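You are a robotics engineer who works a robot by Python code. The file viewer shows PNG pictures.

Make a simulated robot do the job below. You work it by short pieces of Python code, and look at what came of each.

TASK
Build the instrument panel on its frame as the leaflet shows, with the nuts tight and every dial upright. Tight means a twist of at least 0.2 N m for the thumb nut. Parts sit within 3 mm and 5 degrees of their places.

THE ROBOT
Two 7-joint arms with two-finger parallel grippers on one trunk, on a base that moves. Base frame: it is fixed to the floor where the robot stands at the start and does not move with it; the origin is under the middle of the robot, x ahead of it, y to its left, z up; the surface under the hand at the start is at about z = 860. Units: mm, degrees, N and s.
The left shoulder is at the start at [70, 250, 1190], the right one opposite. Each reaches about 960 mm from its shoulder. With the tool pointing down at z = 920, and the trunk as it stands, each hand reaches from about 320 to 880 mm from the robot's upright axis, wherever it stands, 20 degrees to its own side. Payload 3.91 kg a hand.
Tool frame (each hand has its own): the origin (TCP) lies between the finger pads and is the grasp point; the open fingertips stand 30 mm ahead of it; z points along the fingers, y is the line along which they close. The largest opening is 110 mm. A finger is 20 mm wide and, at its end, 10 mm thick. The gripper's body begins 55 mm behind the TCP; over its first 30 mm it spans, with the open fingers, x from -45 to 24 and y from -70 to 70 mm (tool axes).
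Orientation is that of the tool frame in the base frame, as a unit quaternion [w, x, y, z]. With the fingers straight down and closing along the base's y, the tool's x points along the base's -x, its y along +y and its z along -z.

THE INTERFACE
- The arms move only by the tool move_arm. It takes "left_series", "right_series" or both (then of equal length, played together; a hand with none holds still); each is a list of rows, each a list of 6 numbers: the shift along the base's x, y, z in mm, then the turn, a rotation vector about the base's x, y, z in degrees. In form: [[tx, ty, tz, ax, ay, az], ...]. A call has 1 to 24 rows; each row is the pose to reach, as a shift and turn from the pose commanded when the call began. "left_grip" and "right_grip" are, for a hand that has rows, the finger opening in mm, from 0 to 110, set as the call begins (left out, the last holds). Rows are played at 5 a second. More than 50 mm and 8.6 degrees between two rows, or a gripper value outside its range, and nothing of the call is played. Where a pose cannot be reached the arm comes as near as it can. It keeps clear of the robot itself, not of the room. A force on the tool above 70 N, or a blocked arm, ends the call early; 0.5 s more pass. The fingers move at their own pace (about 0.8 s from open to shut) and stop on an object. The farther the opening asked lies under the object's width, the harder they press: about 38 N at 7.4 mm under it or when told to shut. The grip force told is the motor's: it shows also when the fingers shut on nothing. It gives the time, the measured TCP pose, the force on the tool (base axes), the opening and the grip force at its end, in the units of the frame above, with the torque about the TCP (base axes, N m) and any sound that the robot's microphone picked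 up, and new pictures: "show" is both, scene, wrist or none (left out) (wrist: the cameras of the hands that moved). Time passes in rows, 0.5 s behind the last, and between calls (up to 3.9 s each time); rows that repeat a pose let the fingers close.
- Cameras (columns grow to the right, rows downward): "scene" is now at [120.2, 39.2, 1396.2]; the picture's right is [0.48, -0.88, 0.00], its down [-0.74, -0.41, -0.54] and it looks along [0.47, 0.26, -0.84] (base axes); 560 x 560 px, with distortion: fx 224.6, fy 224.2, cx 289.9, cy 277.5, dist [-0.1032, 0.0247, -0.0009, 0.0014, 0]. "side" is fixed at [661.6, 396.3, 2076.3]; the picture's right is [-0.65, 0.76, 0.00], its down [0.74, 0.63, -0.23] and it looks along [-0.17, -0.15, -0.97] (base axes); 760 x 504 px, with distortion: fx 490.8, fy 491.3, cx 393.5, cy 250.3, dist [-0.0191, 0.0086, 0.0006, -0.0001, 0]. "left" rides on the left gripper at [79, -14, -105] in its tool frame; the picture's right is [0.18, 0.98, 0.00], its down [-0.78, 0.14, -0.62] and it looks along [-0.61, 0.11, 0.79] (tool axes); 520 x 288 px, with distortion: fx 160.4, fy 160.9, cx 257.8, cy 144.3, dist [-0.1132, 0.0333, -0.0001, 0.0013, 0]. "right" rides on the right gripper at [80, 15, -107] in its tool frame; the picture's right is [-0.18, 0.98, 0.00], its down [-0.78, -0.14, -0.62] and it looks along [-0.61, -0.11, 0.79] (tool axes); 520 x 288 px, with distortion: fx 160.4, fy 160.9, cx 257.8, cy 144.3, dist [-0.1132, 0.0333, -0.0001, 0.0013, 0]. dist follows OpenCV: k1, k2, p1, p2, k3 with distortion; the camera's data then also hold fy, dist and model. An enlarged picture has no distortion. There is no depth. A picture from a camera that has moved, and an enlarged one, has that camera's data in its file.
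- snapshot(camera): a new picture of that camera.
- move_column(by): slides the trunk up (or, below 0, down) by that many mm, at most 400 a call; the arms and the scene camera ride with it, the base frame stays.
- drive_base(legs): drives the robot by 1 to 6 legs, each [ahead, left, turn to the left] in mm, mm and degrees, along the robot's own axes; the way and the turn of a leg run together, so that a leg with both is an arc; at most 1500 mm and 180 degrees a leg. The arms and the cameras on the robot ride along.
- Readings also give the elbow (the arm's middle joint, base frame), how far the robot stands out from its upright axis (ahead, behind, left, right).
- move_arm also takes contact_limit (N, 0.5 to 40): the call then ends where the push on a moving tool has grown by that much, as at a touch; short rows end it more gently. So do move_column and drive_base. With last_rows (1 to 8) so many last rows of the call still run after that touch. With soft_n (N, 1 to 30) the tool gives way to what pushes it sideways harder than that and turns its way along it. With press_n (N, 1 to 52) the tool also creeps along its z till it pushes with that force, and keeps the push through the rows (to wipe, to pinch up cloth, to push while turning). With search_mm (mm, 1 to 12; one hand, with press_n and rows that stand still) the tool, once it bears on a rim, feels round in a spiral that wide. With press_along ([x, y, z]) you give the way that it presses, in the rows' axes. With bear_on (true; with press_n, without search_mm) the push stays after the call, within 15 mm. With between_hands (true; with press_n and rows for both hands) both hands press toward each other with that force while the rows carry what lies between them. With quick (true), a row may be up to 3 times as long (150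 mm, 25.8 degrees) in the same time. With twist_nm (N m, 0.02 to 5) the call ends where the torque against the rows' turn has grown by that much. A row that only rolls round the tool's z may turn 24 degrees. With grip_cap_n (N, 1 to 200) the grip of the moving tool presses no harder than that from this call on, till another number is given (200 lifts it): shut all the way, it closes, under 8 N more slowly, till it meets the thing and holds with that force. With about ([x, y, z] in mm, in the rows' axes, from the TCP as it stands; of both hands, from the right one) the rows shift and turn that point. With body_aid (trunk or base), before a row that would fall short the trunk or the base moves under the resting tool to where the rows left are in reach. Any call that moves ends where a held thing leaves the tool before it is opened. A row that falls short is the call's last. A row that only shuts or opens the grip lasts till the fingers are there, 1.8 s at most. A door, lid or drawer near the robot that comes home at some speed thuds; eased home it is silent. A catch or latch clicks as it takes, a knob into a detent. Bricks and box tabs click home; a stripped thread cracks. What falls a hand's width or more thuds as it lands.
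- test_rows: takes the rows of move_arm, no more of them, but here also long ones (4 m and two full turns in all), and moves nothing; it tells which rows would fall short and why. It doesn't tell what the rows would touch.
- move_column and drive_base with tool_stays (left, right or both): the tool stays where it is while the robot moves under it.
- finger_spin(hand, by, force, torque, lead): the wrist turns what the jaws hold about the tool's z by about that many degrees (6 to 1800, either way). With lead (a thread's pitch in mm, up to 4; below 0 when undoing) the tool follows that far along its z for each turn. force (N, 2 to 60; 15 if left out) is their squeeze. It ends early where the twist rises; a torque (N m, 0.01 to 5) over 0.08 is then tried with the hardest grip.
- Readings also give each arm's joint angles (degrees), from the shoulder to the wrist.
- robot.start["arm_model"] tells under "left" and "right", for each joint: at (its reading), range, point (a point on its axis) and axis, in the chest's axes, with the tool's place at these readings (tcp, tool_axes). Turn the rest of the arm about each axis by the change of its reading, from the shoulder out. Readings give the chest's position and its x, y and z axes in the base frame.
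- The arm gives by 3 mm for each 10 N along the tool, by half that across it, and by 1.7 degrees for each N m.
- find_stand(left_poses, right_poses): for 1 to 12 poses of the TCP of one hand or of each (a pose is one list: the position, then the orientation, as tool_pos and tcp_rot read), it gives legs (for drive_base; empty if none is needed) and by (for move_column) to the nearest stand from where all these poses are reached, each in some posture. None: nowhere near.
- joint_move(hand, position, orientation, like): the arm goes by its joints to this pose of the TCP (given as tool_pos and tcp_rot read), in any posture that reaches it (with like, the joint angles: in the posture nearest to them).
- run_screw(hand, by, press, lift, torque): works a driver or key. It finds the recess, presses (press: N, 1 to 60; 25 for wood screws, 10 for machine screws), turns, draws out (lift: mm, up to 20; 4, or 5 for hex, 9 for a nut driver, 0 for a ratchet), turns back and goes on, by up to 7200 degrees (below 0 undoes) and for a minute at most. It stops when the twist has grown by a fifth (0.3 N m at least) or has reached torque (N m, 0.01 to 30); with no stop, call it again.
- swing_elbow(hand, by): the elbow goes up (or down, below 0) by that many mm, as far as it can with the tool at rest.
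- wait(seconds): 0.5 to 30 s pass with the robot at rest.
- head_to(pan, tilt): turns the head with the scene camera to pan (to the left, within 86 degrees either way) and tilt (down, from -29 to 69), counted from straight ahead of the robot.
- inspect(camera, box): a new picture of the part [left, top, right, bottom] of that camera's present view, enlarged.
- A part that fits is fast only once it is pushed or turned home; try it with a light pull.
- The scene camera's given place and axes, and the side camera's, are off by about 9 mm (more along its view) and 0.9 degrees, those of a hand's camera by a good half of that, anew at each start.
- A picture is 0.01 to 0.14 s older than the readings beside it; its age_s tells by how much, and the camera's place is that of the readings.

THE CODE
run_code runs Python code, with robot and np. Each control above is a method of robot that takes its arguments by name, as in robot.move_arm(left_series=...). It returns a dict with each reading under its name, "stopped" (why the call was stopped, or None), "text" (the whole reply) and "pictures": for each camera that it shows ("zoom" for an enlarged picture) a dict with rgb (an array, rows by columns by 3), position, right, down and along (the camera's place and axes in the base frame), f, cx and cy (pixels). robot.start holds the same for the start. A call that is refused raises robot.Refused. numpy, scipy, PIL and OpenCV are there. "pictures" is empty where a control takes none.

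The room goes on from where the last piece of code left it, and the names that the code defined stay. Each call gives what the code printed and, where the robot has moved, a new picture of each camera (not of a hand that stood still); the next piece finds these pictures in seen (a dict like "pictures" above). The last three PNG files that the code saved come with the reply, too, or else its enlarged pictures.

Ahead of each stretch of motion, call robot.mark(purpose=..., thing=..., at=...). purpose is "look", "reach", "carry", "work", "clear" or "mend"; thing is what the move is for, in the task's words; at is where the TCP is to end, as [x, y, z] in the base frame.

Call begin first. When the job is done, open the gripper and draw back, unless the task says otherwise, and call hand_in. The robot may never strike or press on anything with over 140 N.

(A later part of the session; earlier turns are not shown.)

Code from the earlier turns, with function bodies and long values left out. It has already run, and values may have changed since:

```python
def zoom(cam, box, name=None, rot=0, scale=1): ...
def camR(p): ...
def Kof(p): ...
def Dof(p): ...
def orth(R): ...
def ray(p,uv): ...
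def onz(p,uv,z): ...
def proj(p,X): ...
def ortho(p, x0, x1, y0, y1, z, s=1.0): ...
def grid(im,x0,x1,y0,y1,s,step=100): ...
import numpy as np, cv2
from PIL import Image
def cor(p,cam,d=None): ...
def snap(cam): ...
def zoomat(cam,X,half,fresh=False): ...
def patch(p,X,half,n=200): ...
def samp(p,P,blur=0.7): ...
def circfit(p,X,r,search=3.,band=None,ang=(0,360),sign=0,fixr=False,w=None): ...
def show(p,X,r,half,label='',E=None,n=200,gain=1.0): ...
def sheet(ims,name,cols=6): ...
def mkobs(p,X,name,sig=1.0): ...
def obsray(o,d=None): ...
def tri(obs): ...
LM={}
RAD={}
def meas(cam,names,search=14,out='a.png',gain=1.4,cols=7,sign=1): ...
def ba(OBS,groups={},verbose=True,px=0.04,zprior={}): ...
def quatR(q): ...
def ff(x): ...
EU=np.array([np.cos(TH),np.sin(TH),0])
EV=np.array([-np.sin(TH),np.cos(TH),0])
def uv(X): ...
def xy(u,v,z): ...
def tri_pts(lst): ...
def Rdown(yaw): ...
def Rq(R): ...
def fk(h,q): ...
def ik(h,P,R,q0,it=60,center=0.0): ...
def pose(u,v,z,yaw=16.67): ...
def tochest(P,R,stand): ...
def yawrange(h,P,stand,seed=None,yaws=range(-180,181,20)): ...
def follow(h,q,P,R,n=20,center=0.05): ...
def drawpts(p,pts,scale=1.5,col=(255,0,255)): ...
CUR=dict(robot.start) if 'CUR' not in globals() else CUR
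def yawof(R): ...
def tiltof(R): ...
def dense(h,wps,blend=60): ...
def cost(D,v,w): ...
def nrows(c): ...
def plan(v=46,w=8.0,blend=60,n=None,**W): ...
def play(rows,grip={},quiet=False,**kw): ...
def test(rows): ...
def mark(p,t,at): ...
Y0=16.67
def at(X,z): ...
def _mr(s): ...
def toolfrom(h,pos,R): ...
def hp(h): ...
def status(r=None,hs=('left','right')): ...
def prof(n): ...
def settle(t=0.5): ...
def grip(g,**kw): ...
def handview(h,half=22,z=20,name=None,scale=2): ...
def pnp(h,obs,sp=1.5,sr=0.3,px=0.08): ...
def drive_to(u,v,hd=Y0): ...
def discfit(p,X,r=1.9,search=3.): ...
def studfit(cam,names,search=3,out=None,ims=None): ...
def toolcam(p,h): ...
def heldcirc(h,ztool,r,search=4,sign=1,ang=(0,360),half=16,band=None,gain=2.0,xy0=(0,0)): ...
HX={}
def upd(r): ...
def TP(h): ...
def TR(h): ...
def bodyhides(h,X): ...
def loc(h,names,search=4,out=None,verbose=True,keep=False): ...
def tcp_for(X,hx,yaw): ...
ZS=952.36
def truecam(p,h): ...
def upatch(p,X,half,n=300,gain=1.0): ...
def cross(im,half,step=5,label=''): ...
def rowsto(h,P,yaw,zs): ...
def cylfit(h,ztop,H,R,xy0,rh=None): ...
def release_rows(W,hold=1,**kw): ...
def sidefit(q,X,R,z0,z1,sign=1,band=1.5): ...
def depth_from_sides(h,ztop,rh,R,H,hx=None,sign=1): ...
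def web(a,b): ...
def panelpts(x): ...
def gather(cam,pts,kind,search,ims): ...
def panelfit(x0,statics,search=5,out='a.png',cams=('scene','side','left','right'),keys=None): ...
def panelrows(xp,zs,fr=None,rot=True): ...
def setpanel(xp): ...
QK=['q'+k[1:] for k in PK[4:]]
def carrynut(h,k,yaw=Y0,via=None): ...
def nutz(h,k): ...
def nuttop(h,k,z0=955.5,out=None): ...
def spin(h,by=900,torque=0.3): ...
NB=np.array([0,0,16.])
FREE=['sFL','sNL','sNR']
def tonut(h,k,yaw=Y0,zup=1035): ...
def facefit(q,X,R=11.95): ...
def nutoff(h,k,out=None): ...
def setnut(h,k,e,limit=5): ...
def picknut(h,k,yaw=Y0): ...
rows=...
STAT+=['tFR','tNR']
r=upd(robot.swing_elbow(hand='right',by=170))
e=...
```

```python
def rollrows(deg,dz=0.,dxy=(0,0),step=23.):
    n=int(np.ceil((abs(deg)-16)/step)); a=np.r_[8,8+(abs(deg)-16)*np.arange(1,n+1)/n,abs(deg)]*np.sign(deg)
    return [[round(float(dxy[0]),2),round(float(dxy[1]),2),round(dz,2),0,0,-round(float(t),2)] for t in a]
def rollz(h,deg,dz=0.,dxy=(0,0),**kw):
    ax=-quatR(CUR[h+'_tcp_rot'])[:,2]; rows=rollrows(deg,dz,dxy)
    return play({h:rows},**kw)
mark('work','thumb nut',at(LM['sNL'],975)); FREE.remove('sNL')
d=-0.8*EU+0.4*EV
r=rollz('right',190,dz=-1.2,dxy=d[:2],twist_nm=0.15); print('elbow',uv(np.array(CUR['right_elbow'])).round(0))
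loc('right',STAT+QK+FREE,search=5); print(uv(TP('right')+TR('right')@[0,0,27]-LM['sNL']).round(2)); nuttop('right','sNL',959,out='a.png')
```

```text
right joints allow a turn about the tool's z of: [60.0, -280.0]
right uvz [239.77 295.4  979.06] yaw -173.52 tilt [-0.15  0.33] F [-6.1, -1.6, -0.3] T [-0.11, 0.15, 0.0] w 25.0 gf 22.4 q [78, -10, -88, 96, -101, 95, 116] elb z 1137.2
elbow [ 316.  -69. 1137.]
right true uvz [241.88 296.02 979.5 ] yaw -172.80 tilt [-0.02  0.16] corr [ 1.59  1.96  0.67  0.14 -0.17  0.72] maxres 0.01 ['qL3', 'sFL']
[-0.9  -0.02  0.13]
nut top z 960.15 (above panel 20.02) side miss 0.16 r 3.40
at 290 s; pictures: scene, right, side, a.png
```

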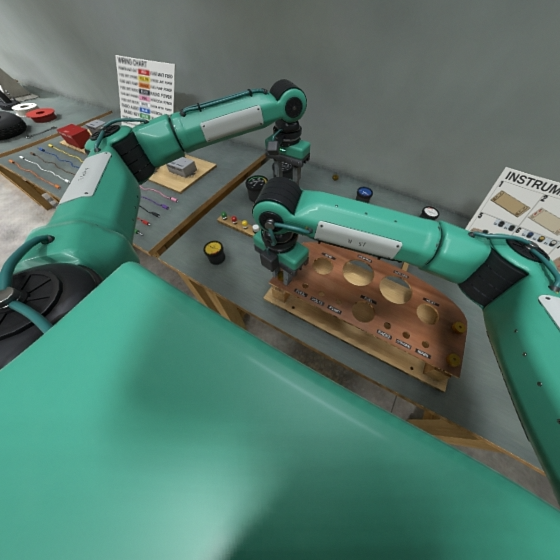

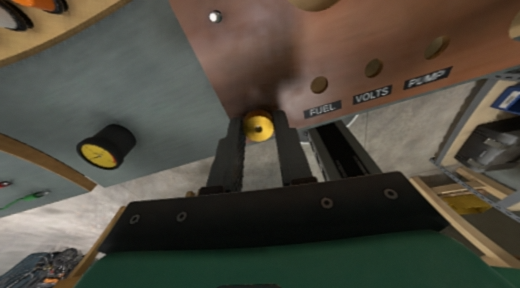

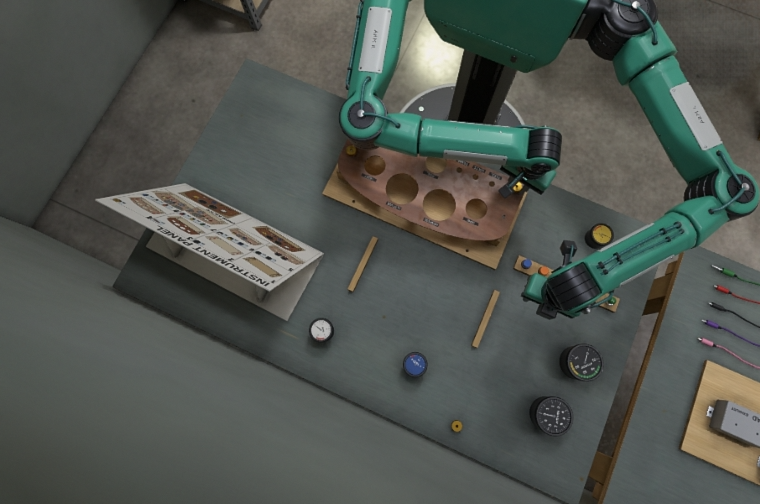

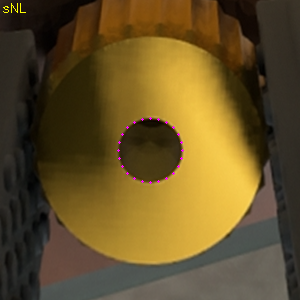

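```python
def elb(h): return uv(np.array(CUR[h+'_elbow'])).round(0)
def backstroke(h,deg):
    rows=[[0]*6]+rollrows(-deg)
    r=play({h:rows},grip={h:36},quiet=True); return r
def fwdstroke(h,deg,tw=0.15):
    rows=[[0]*6]+rollrows(deg,dz=-deg/360.)
    r=play({h:rows},grip={h:21},twist_nm=tw,quiet=True); return r
r=backstroke('right',190); status(r,['right']); print('elbow',elb('right'))
loc('right',STAT+QK+FREE,search=5); e=uv(TP('right')+TR('right')@[0,0,27]-LM['sNL']); print(e.round(2)); nuttop('right','sNL',960,out='a.png')
```

```text
right joints allow a turn about the tool's z of: [250.0, -90.0]
right uvz [241.36 295.51 979.55] yaw 16.67 tilt [0.22 0.13] F [0.0, -0.6, -0.8] T [0.0, -0.02, 0.03] w 35.8 gf 0.1 q [86, -10, -94, 96, -94, 87, -73] elb z 1186.9
elbow [ 321.  -66. 1187.]
right true uvz [242.4  296.27 978.16] yaw 16.26 tilt [ 0.28 -0.06] corr [ 0.37  1.5  -1.66  0.05 -0.19 -0.4 ] maxres 0.09 ['scrNL', 'scrNR', 'qL1', 'qL2', 'qL3', 'qB1', 'qB2']
[-0.24  0.34 -1.21]
nut top z 959.49 (above panel 19.36) side miss 0.03 r 3.39
at 294 s; pictures: scene, right, side, a.png
```

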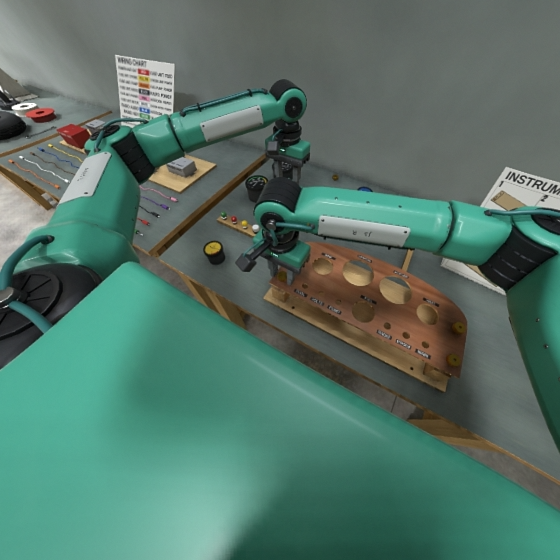

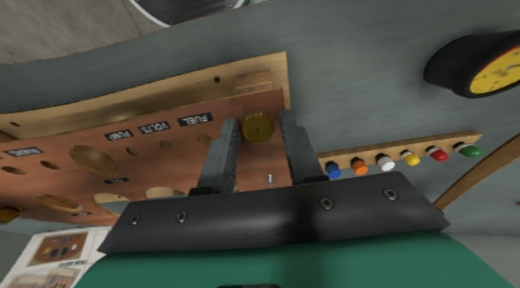

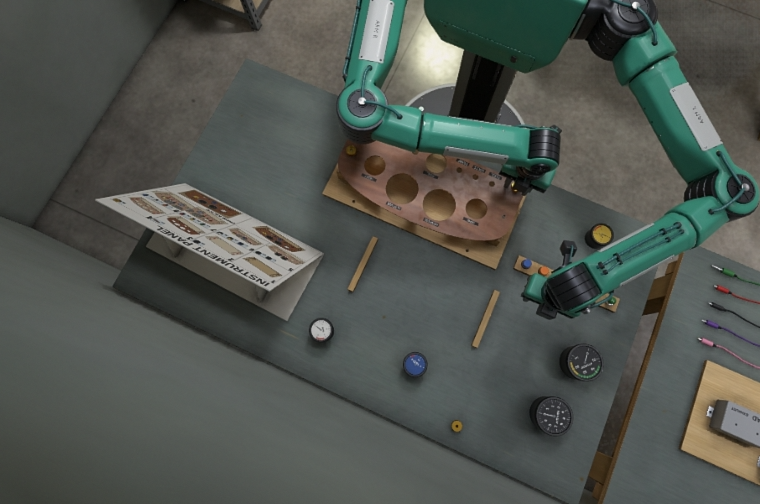

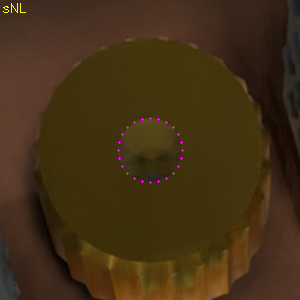

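```python
def fwdstroke(h,deg,tw=0.12):
    rows=[[0]*6]+rollrows(deg,dz=-deg/360.)
    return play({h:rows},grip={h:22},twist_nm=tw,quiet=True)
for i in range(5):
    r=fwdstroke('right',200); print(i,r['stopped'],CUR['right_force'],CUR['right_ft_torque'],CUR['right_gripper_force'],elb('right'))
    if r['stopped']: break
    r=backstroke('right',200)
    if r['stopped']: print(r['stopped']); break
status(r,['right'])
loc('right',STAT+QK+FREE,search=5); e=uv(TP('right')+TR('right')@[0,0,27]-LM['sNL']); print(e.round(2)); nuttop('right','sNL',957,out='a.png')
```

```text
0 None [-5.4, -1.0, -0.3] [0.01, 0.12, 0.03] 11.6 [ 315.  -66. 1140.]
1 None [-3.6, 0.2, -1.1] [0.07, 0.04, 0.02] 14.7 [ 315.  -66. 1145.]
2 None [-3.1, -1.3, -0.4] [-0.07, 0.03, 0.01] 13.9 [ 315.  -65. 1146.]
3 None [-2.5, 0.9, 0.6] [0.02, 0.14, 0.01] 14.9 [ 315.  -67. 1142.]
4 None [-3.5, -1.4, 0.5] [0.0, 0.11, 0.03] 15.1 [ 315.  -64. 1145.]
right joints allow a turn about the tool's z of: [250.0, -90.0]
right uvz [242.1  296.56 975.48] yaw 16.56 tilt [0.1  0.03] F [-0.4, -0.3, -0.2] T [-0.01, 0.03, 0.0] w 36.1 gf 0.0 q [86, -11, -96, 96, -94, 86, -73] elb z 1200.2
right true uvz [242.42 295.99 975.8 ] yaw 16.62 tilt [ 0.15 -0.01] corr [ 0.42 -0.64  0.27  0.05 -0.03  0.06] maxres 0.11 ['scrNL', 'scrNR', 'qL1', 'qL2', 'qL3', 'qB1', 'qB2']
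[-0.26  0.   -3.56]
nut top z 956.78 (above panel 16.65) side miss 0.02 r 3.41
at 323 s; pictures: scene, side, a.png
```

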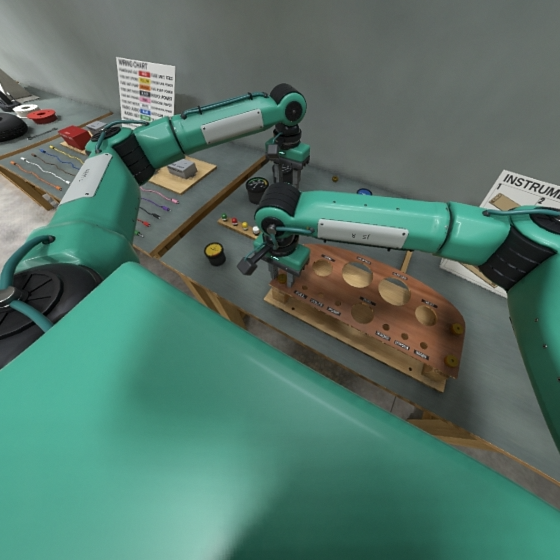

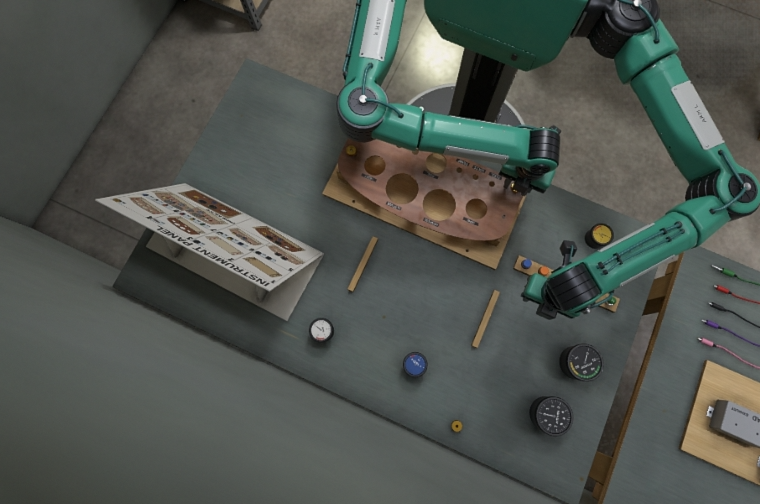

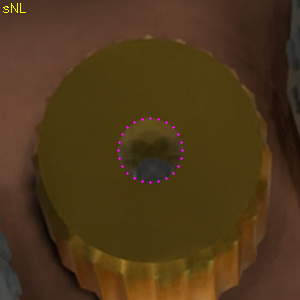

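```python
r=fwdstroke('right',200); print(r['stopped'],CUR['right_force'],CUR['right_ft_torque'],CUR['right_gripper_force'],elb('right'))
back=(Y0-yawof(TR('right')))%360; print(back)
r=backstroke('right',back)
r=spin('right',200); print(elb('right'))
loc('right',STAT+QK+FREE,search=5); nuttop('right','sNL',956,out='a.png')
```

```text
None [-0.1, -3.1, -0.5] [0.07, 0.01, 0.11] 13.3 [ 316.  -68. 1148.]
200.22285974475977
fingers rolled: 200.0 | strokes: 2
right uvz [239.2  296.26 976.22] yaw 176.94 tilt [-0.07  0.39] F [-0.6, -0.5, -0.2] T [0.01, -0.01, -0.01] w 39.5 gf 0.0 q [85, -11, -94, 96, -95, 87, 126] elb z 1188.1
took 8.8 trunk z 1218.2
[ 322.  -64. 1188.]
right true uvz [242.73 295.91 976.22] yaw 176.87 tilt [-0.02  0.18] corr [ 3.07  0.48  0.27  0.05 -0.21 -0.06] maxres 0.00 ['sFL']
nut top z 957.16 (above panel 17.03) side miss 0.46 r 3.40
at 338 s; pictures: scene, right, side, a.png
```

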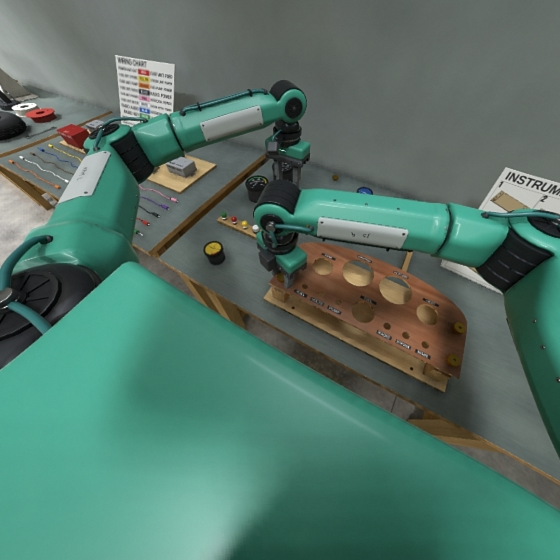

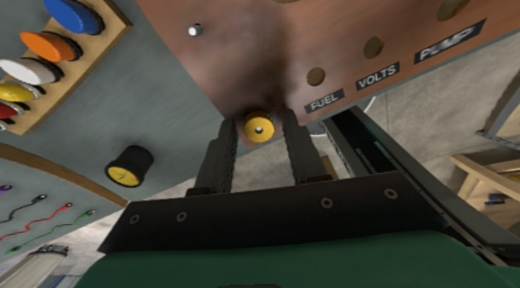

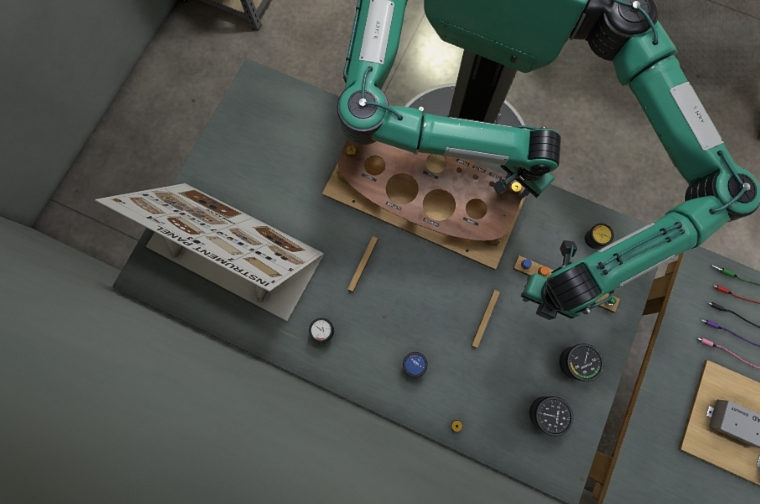

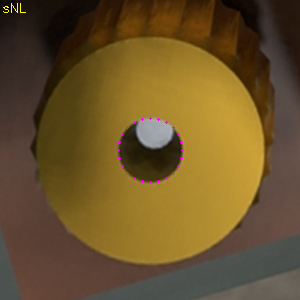

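```python
r=backstroke('right',200)
loc('right',STAT+QK+FREE,search=5); nuttop('right','sNL',956); print(uv(TP('right')+TR('right')@[0,0,27]-LM['sNL']).round(2))
def knurl(h,k,z=956):
    p=truecam(zoomat(h,at(LM[k],z-3),18),h); return upatch(p,at(LM[k],z-2),18,360,1.6)
k0=knurl('right','sNL')
r=grip({'right':10}); y0=yawof(TR('right'))
r=play({'right':[[0,0,0,0,0,-2.5*(i+1)] for i in range(24)]},twist_nm=0.26)
print('turned',y0-yawof(TR('right')))
k1=knurl('right','sNL'); sheet([k0,k1],'a.png')
```

```text
right true uvz [241.37 297.05 975.93] yaw 16.86 tilt [-0.03 -0.18] corr [ 0.52 -0.81  0.78  0.11  0.04  0.15] maxres 0.11 ['scrNL', 'scrNR', 'qL1', 'qL2', 'qL3', 'qB1', 'qB2']
nut top z 956.37 (above panel 16.24) side miss 0.05 r 3.43
[-1.25  0.96 -3.43]
right joints allow a turn about the tool's z of: [250.0, -90.0]
right uvz [240.94 294.86 975.62] yaw 16.64 tilt [-0.36 -0.13] F [0.2, -1.6, 0.3] T [-0.04, -0.05, -0.01] w 24.6 gf 37.4 q [89, -11, -97, 96, -92, 84, -73] elb z 1209.0
STOPPED: stopped in row 8 (right hand): the torque grew by the amount asked; the commanded pose is now the measured one
right joints allow a turn about the tool's z of: [230.0, -110.0] | stopped in row 8 (right hand): the torque grew by the amount asked; the commanded pose is now the measured one
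right uvz [241.17 295.27 976.37] yaw 1.58 tilt [-0.36 -0.14] F [0.3, -2.3, -0.3] T [0.05, 0.0, -0.1] w 24.0 gf 37.9 q [89, -11, -97, 96, -92, 84, -58] elb z 1212.2
turned 15.054280659875026
at 344 s; pictures: scene, right, side, a.png
```

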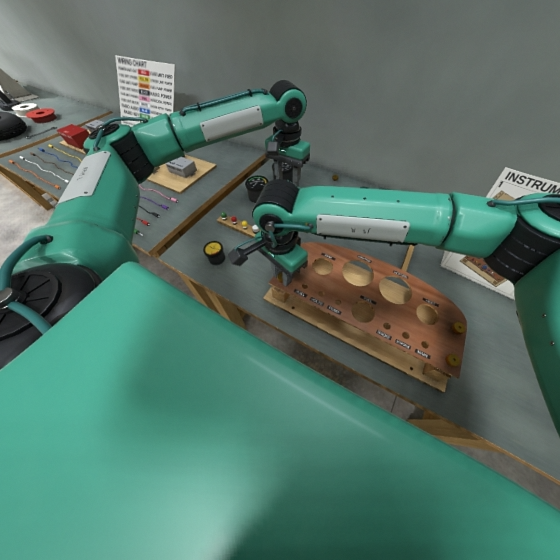

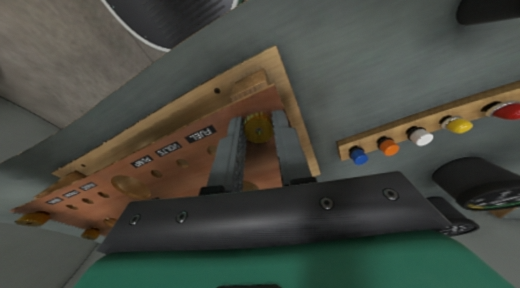

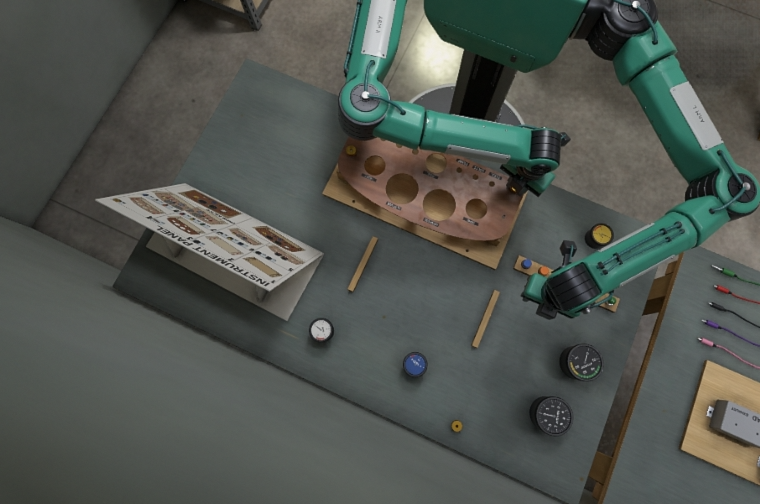

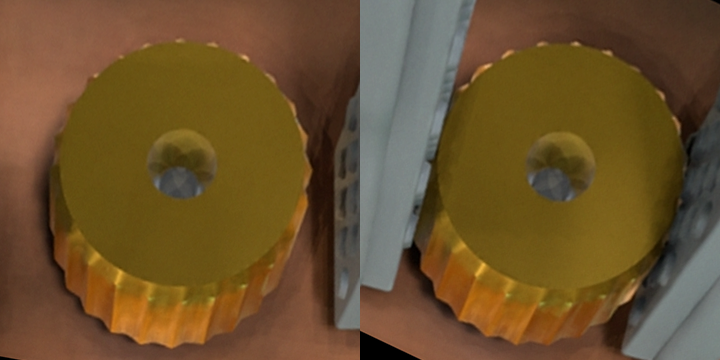

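```python
y0=yawof(quatR(CUR['right_tcp_rot']))
r=play({'right':[[0,0,0,0,0,-a] for a in (1.5,3,4,5)]},twist_nm=0.55)
print('turned',y0-yawof(quatR(CUR['right_tcp_rot'])))
k2=knurl('right','sNL'); sheet([k0,k1,k2],'a.png')
```

```text
right joints allow a turn about the tool's z of: [230.0, -110.0]
right uvz [240.67 295.74 976.32] yaw -2.53 tilt [-0.44 -0.13] F [0.5, -2.7, 0.1] T [0.06, -0.01, 0.2] w 24.0 gf 38.0 q [89, -11, -97, 95, -92, 84, -54] elb z 1212.2
turned 4.010083037711371
at 346 s; pictures: scene, right, side, a.png
```

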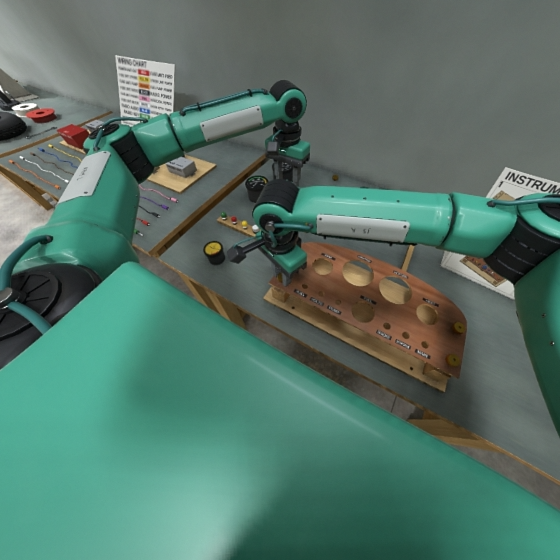

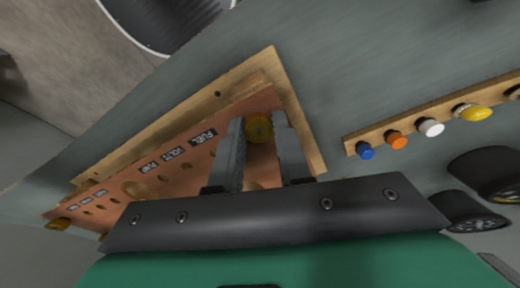

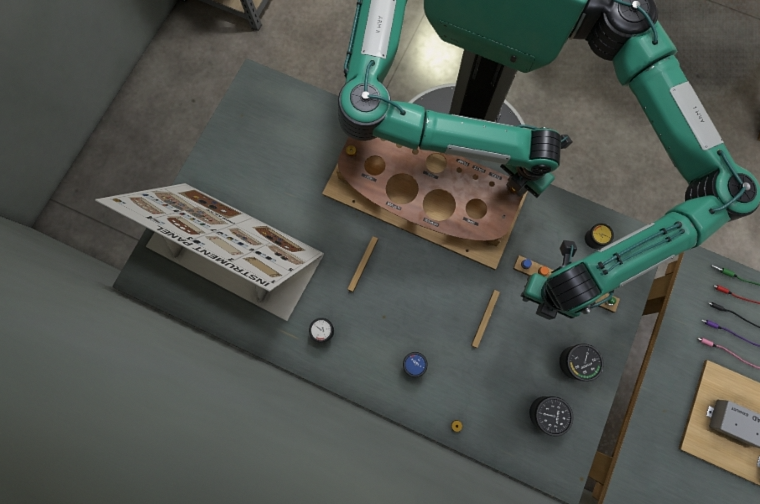

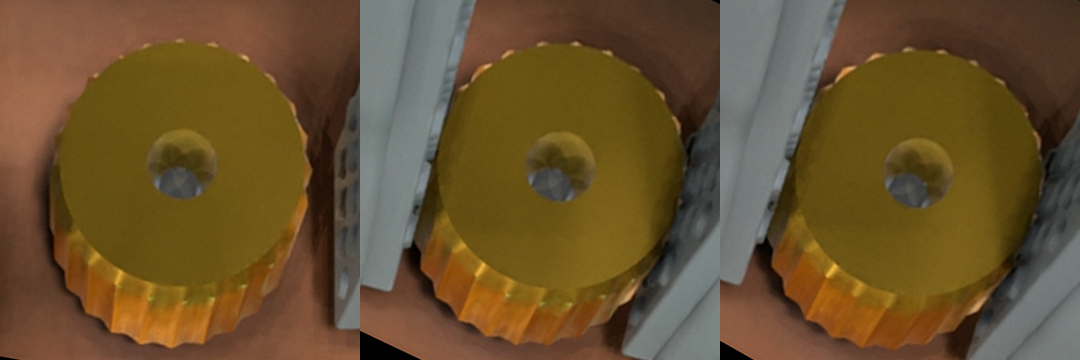

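```python
y0=yawof(quatR(CUR['right_tcp_rot']))
r=play({'right':[[0,0,0,0,0,-a] for a in (2,4,6,8,9.5,10)]},twist_nm=0.3)
print('turned',y0-yawof(quatR(CUR['right_tcp_rot'])))
k3=knurl('right','sNL'); sheet([k1,k2,k3],'a.png')
```

```text
right joints allow a turn about the tool's z of: [220.0, -120.0]
right uvz [240.91 295.46 975.74] yaw -12.28 tilt [-0.44  0.08] F [1.2, -2.8, 0.3] T [0.03, -0.03, 0.3] w 24.0 gf 37.7 q [89, -11, -97, 95, -92, 84, -44] elb z 1209.8
turned 9.882221055299416
at 347 s; pictures: scene, right, side, a.png
```

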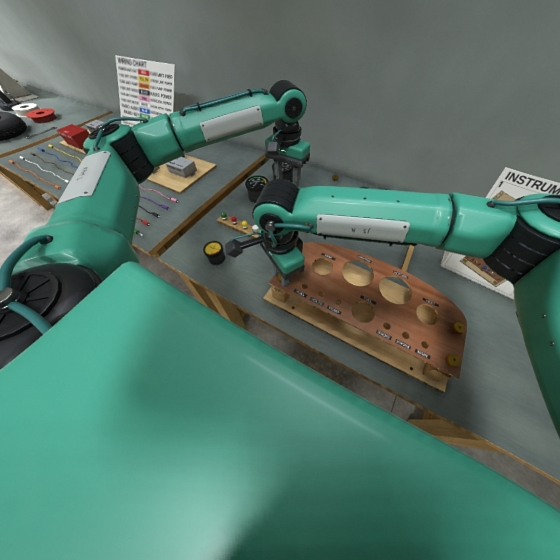

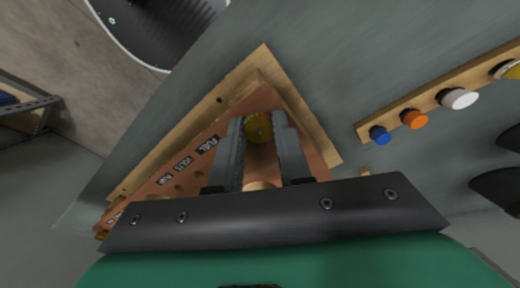

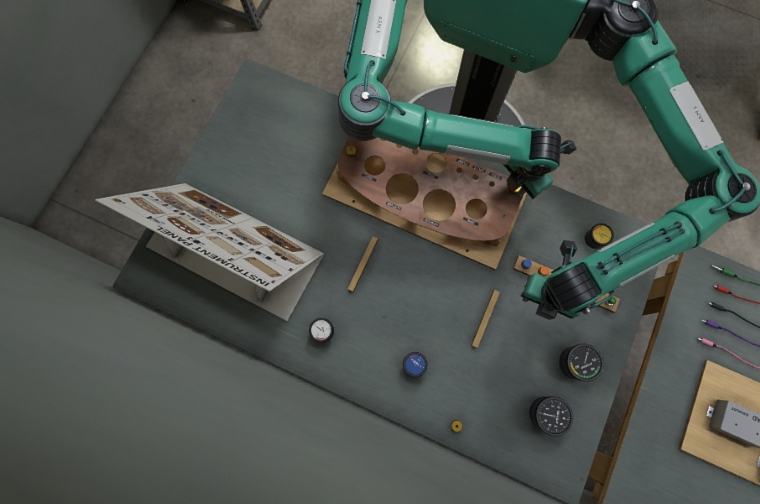

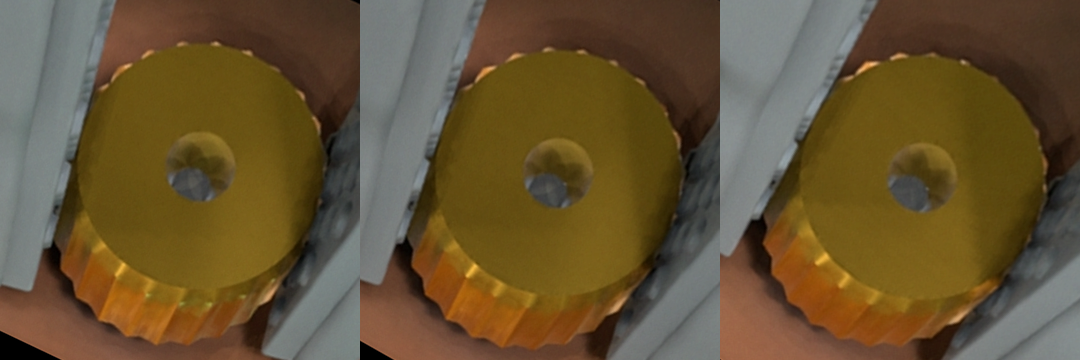

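```python
LM['tNL']=at(LM['sNL'],956.0); RAD['tNL']=3.38
def overnut(h,k,yaw,others):
    P=TP(h); y=yawof(TR(h))
    rows=plan(blend=[16,22],**{h:[(at(P,1020),y),(at(LM[k],1020),yaw),(at(LM[k],976),yaw)]})
    mark('reach','thumb nut',at(LM[k],976)); r=play(rows)
    loc(h,STAT+QK+FREE+others,search=5); e=uv(TP(h)+TR(h)@[0,0,27]-LM[k]); print('axis - stud',e.round(2)); return e
def torquenut(h,k,e,first=6,goal=0.28):
    mark('work','thumb nut',at(LM[k],976))
    d=-xy(e[0],e[1],0)*0.8
    r=play({h:[[round(d[0],2),round(d[1],2),0,0,0,0]]*4},grip={h:10},quiet=True); print('gripped',CUR[h+'_width'],CUR[h+'_force'],CUR[h+'_ft_torque'])
    a=first; tot=0; ims=[knurl(h,k)]
    for i in range(6):
        n=int(np.ceil(a/2)); r=play({h:[[0,0,0,0,0,-round(a*(j+1)/n,2)] for j in range(n)]},quiet=True); tot+=a
        T=CUR[h+'_ft_torque'][2]; print('turned',tot,'torque',T,CUR[h+'_force'],r['stopped'],[l for l in r['text'].split('\n') if 'sound' in l or 'heard' in l])
        if T>=goal or r['stopped']: break
        a=float(np.clip((goal+0.03-T)/0.011,3,16))
    ims.append(knurl(h,k)); sheet(ims,'a.png')
mark('clear','thumb nut',at(TP('right'),1020)); r=grip({'right':42})
e=overnut('right','sNR',10,['tNL'])
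if np.linalg.norm(e[:2])<3.5: torquenut('right','sNR',e)
```

```text
right joints allow a turn about the tool's z of: [220.0, -120.0]
right uvz [240.88 296.64 976.65] yaw -12.86 tilt [-0.5   0.11] F [0.9, 0.5, -0.7] T [0.01, 0.01, -0.03] w 42.2 gf 0.0 q [89, -11, -97, 95, -92, 84, -44] elb z 1209.8
right joints allow a turn about the tool's z of: [260.0, -80.0]
right uvz [ 242.23 -116.02  974.73] yaw 9.62 tilt [ 0.18 -0.02] F [1.4, 0.3, 0.3] T [0.03, -0.02, -0.02] w 42.2 gf 0.1 q [87, 56, -98, 138, -99, 84, -90] elb z 1208.7
right true uvz [ 243.66 -115.48  975.01] yaw 9.65 tilt [0.18 0.04] corr [1.31 0.89 0.37 0.   0.06 0.03] maxres 0.03 ['scrNR', 'qB1', 'qB2', 'qB3']
axis - stud [ 1.02 -1.44 -4.35]
gripped 24.7 [1.8, 1.7, 0.8] [0.05, -0.03, 0.02]
turned 6 torque 0.2 [1.1, -1.3, 0.3] None []
turned 16.000000000000004 torque 0.24 [1.0, -0.4, -0.2] None []
turned 22.363636363636374 torque 0.26 [0.3, -0.3, 2.2] None []
turned 26.909090909090924 torque 0.29 [-1.5, -1.0, -0.7] None []
at 356 s; pictures: scene, right, side, a.png
```

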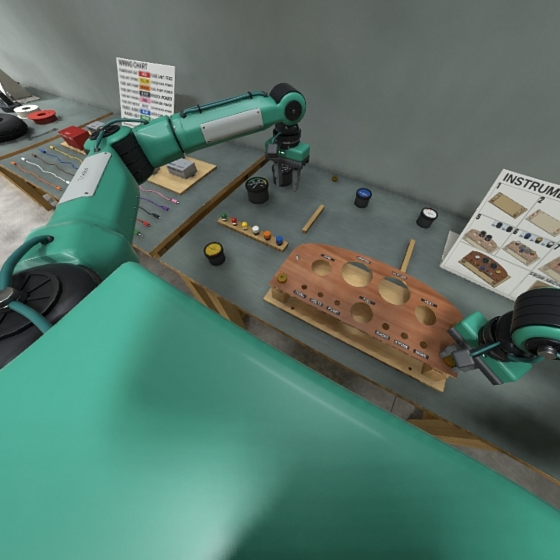

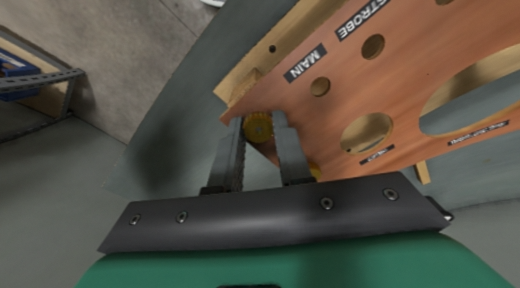

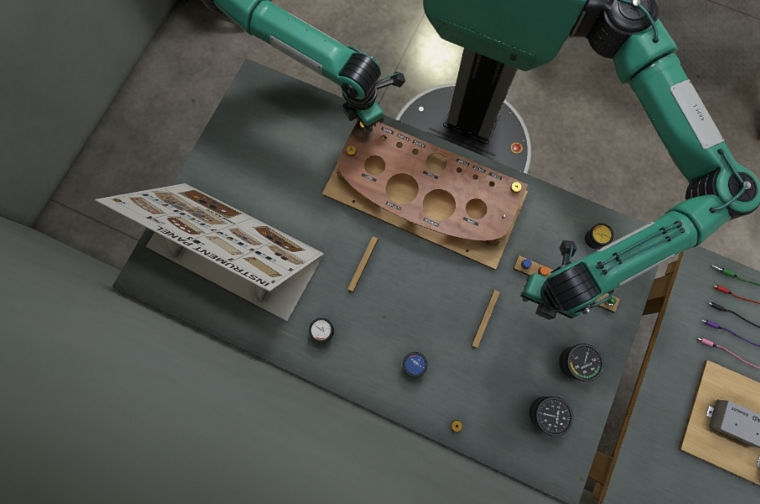

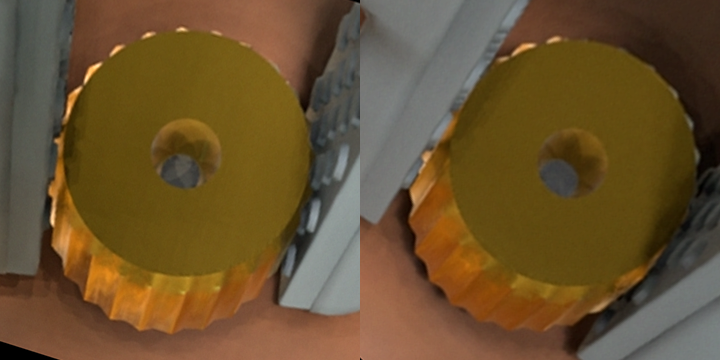

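```python
mark('clear','thumb nut',at(TP('right'),1000)); r=grip({'right':42})
def overnut(h,k,yaw,others,zup=1008):
    P=TP(h); y=yawof(TR(h))
    rows=plan(v=30,blend=[12,14],**{h:[(at(P,zup),y),(at(LM[k],zup),yaw),(at(LM[k],976),yaw)]})
    mark('reach','thumb nut',at(LM[k],976)); r=play(rows)
    loc(h,STAT+QK+FREE+others,search=5); e=uv(TP(h)+TR(h)@[0,0,27]-LM[k]); print('axis - stud',e.round(2)); return e
e=overnut('right','sFR',10,['tNL'])
if np.linalg.norm(e[:2])<3.5: torquenut('right','sFR',e,first=14)
```

```text
right joints allow a turn about the tool's z of: [230.0, -110.0]
right uvz [ 241.7  -111.86  975.06] yaw -16.88 tilt [-0.03 -0.26] F [-0.1, 0.4, 0.5] T [0.01, -0.03, 0.03] w 42.3 gf 0.0 q [85, 55, -96, 138, -100, 85, -63] elb z 1200.3
right joints allow a turn about the tool's z of: [270.0, -70.0]
right uvz [ 322.66 -115.39  976.18] yaw 9.60 tilt [ 0.13 -0.06] F [0.2, 0.3, -0.9] T [0.02, 0.01, -0.01] w 42.3 gf 0.0 q [85, 52, -94, 125, -97, 85, -100] elb z 1203.6
right true uvz [ 323.21 -115.23  976.15] yaw 9.65 tilt [ 0.15 -0.09] corr [ 0.43  0.2  -0.07  0.02 -0.03  0.05] maxres 0.00 ['tNR', 'qHEAT']
axis - stud [ 0.62 -1.22 -3.22]
gripped 25.0 [-0.3, 1.4, -0.2] [0.05, 0.01, 0.02]
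turned 14 torque 0.28 [-1.6, -2.3, 0.2] None []
at 362 s; pictures: scene, right, side, a.png
```

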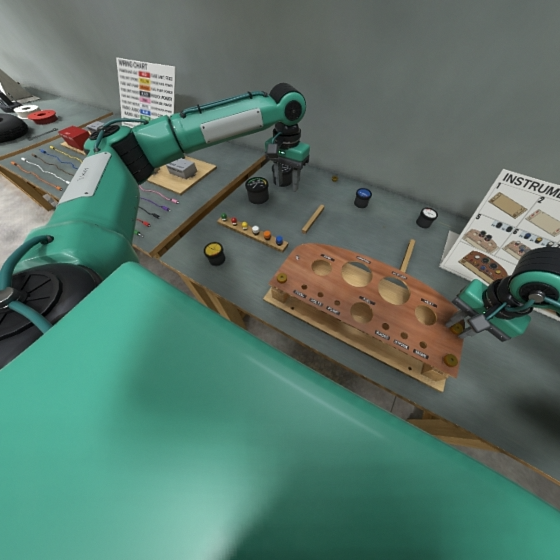

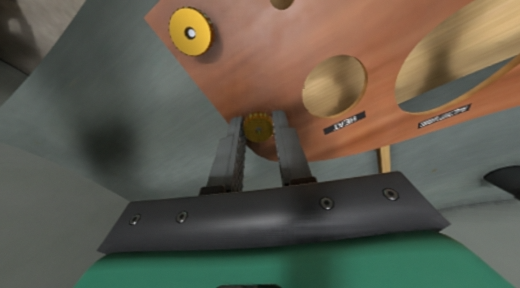

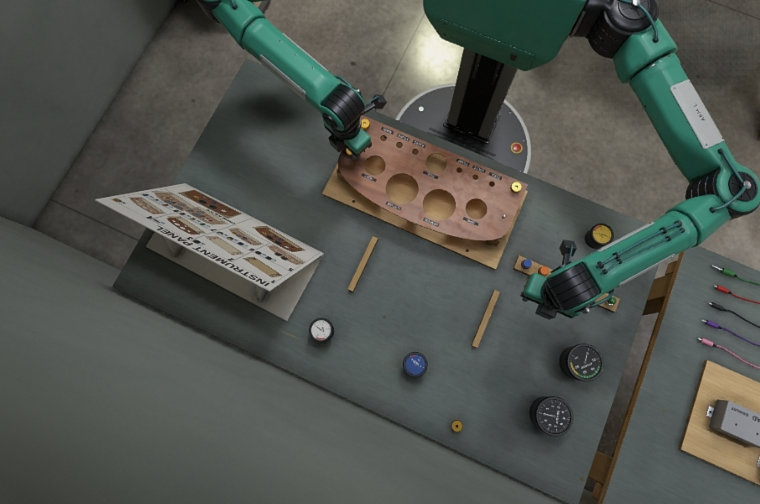

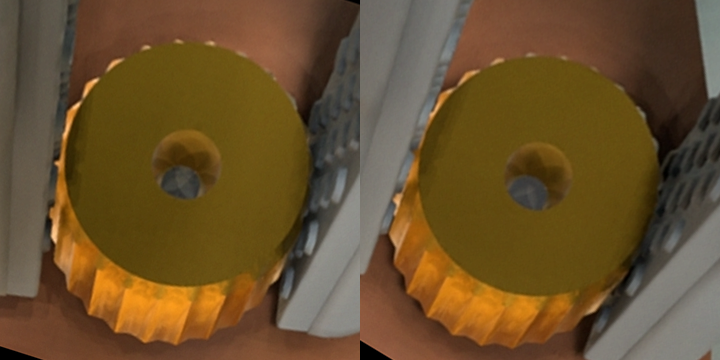

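```python
mark('clear','thumb nut',xy(300,-150,1060)); r=grip({'right':60})
P=TP('right'); r=play(plan(blend=25,right=[(at(P,1030),None),(xy(290,-170,1065),Y0)]))
mark('reach','thumb nut',at(LM['n4'],893))
r=drive_to(18,110); status(r)
rows=plan(blend=40,left=[(at(LM['n4'],985)-12*EU,Y0),(at(LM['n4'],930)-3*EU,Y0)]); test(rows)
print(CUR['chest position'])
```

```text
right joints allow a turn about the tool's z of: [260.0, -80.0]
right uvz [ 320.88 -113.73  975.51] yaw -4.30 tilt [-0.01  0.14] F [0.2, -0.1, 0.7] T [0.01, 0.01, 0.0] w 60.4 gf 0.1 q [84, 52, -93, 125, -97, 86, -85] elb z 1198.2
right joints allow a turn about the tool's z of: [280.0, -60.0]
right uvz [ 291.2  -171.81 1065.99] yaw 16.96 tilt [ 0.49 -0.  ] F [0.8, -0.2, 0.3] T [-0.03, 0.01, 0.03] w 60.4 gf 0.1 q [92, 64, -86, 132, -86, 93, -112] elb z 1230.8
base uv [ 22.  109.8] 16.6
left uvz [ 653.31  448.27 1038.05] yaw 16.40 tilt [0.06 0.15] F [0.0, -0.3, 0.5] T [0.0, 0.0, 0.02] w 45.3 gf 0.1 q [83, 52, -80, 92, 86, -95, 39] elb z 1196.5
right uvz [ 443.52 -154.37 1067.01] yaw 16.62 tilt [ 0.37 -0.03] F [-0.5, 0.5, 0.6] T [0.0, 0.03, 0.01] w 60.4 gf 0.1 q [92, 64, -86, 132, -86, 93, -112] elb z 1229.8
every row is in reach
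[-10.5, 112.7, 1222.1]
at 367 s; pictures: scene, right, left, side
```

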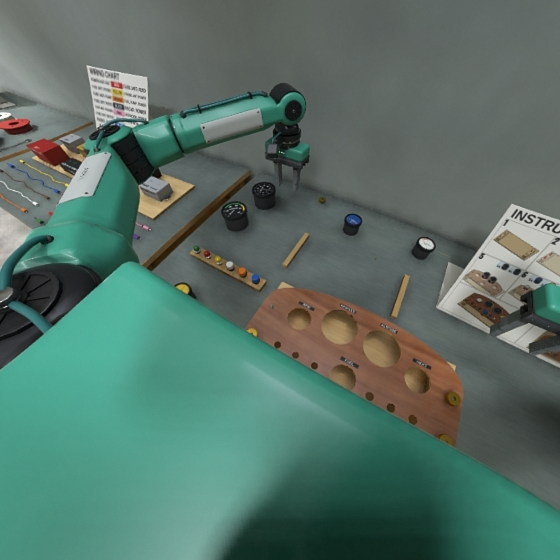

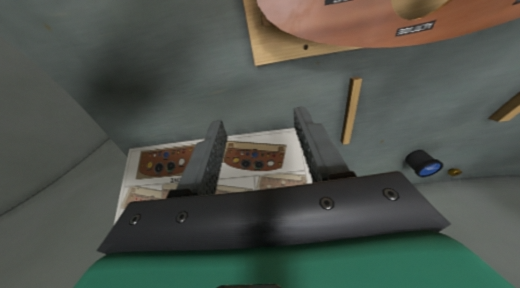

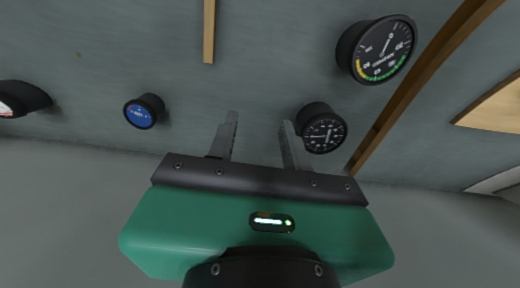

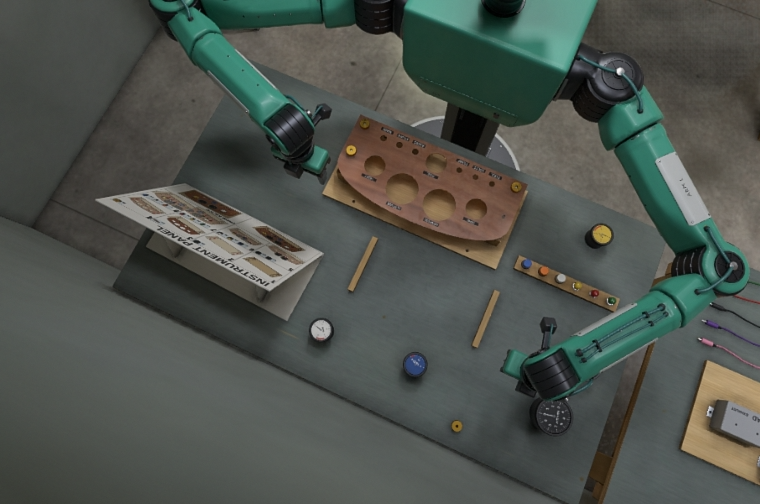

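```python
p=snap('side')
im=upatch(p,xy(850,-1000,0),500,800,1.8); Image.fromarray(cross(im,500,50,'z=0, centre u850 v-1000, dots 50')).save('a.png')
P=TP('left'); W=P+[0,0,190]
p=zoomat('side',W,110); im=upatch(p,W,110,660,1.5); Image.fromarray(cross(im,110,10,'wrist level, dots 10')).save('b.png')
print(uv(np.array(CUR['left_elbow'])))
```

```text
[ 350.9922313   663.18659031 1196.5       ]
at 367 s; pictures: a.png, b.png
```

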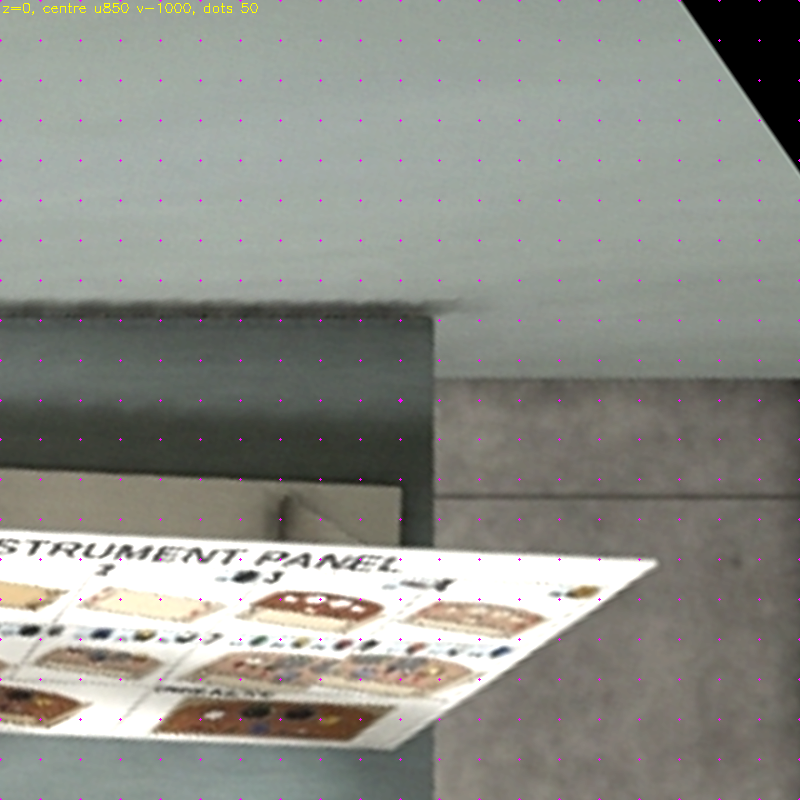

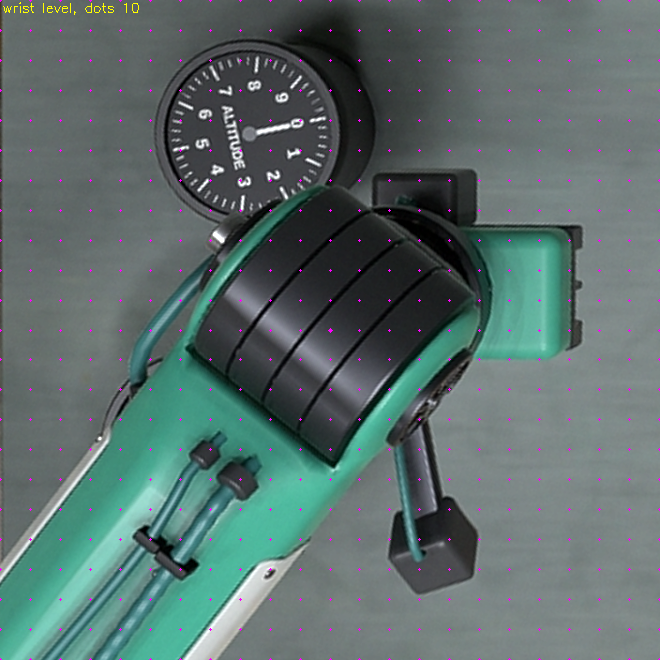

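```python
rows=plan(v=36,blend=40,left=[(at(LM['n4'],985)-22*EU,Y0),(at(LM['n4'],925)-3*EU,Y0)])
r=play(rows,grip={'left':46}); r=settle()
loc('left',['n4'],search=5); print(uv(TP('left')-LM['n4']).round(2),elb('left'))
P=TP('left'); W=P+[0,0,190]
p=zoomat('side',W,110); im=upatch(p,W,110,660,1.5); Image.fromarray(cross(im,110,10,'wrist level, dots 10')).save('b.png')
```

```text
left joints allow a turn about the tool's z of: [190.0, -150.0]
left uvz [816.3  389.64 923.95] yaw 16.38 tilt [0.07 0.24] F [0.2, 0.4, 0.3] T [0.02, 0.01, -0.02] w 45.9 gf 0.1 q [80, 23, -83, 43, 82, -85, 20] elb z 1152.4
left true uvz [816.52 388.03 923.96] yaw 16.32 tilt [-0.04  0.14] corr [ 0.56 -1.21 -0.03 -0.12 -0.06 -0.07] maxres 0.00 ['n4']
[-2.85 -2.02 49.62] [ 461.  500. 1152.]
at 369 s; pictures: scene, left, side, b.png
```

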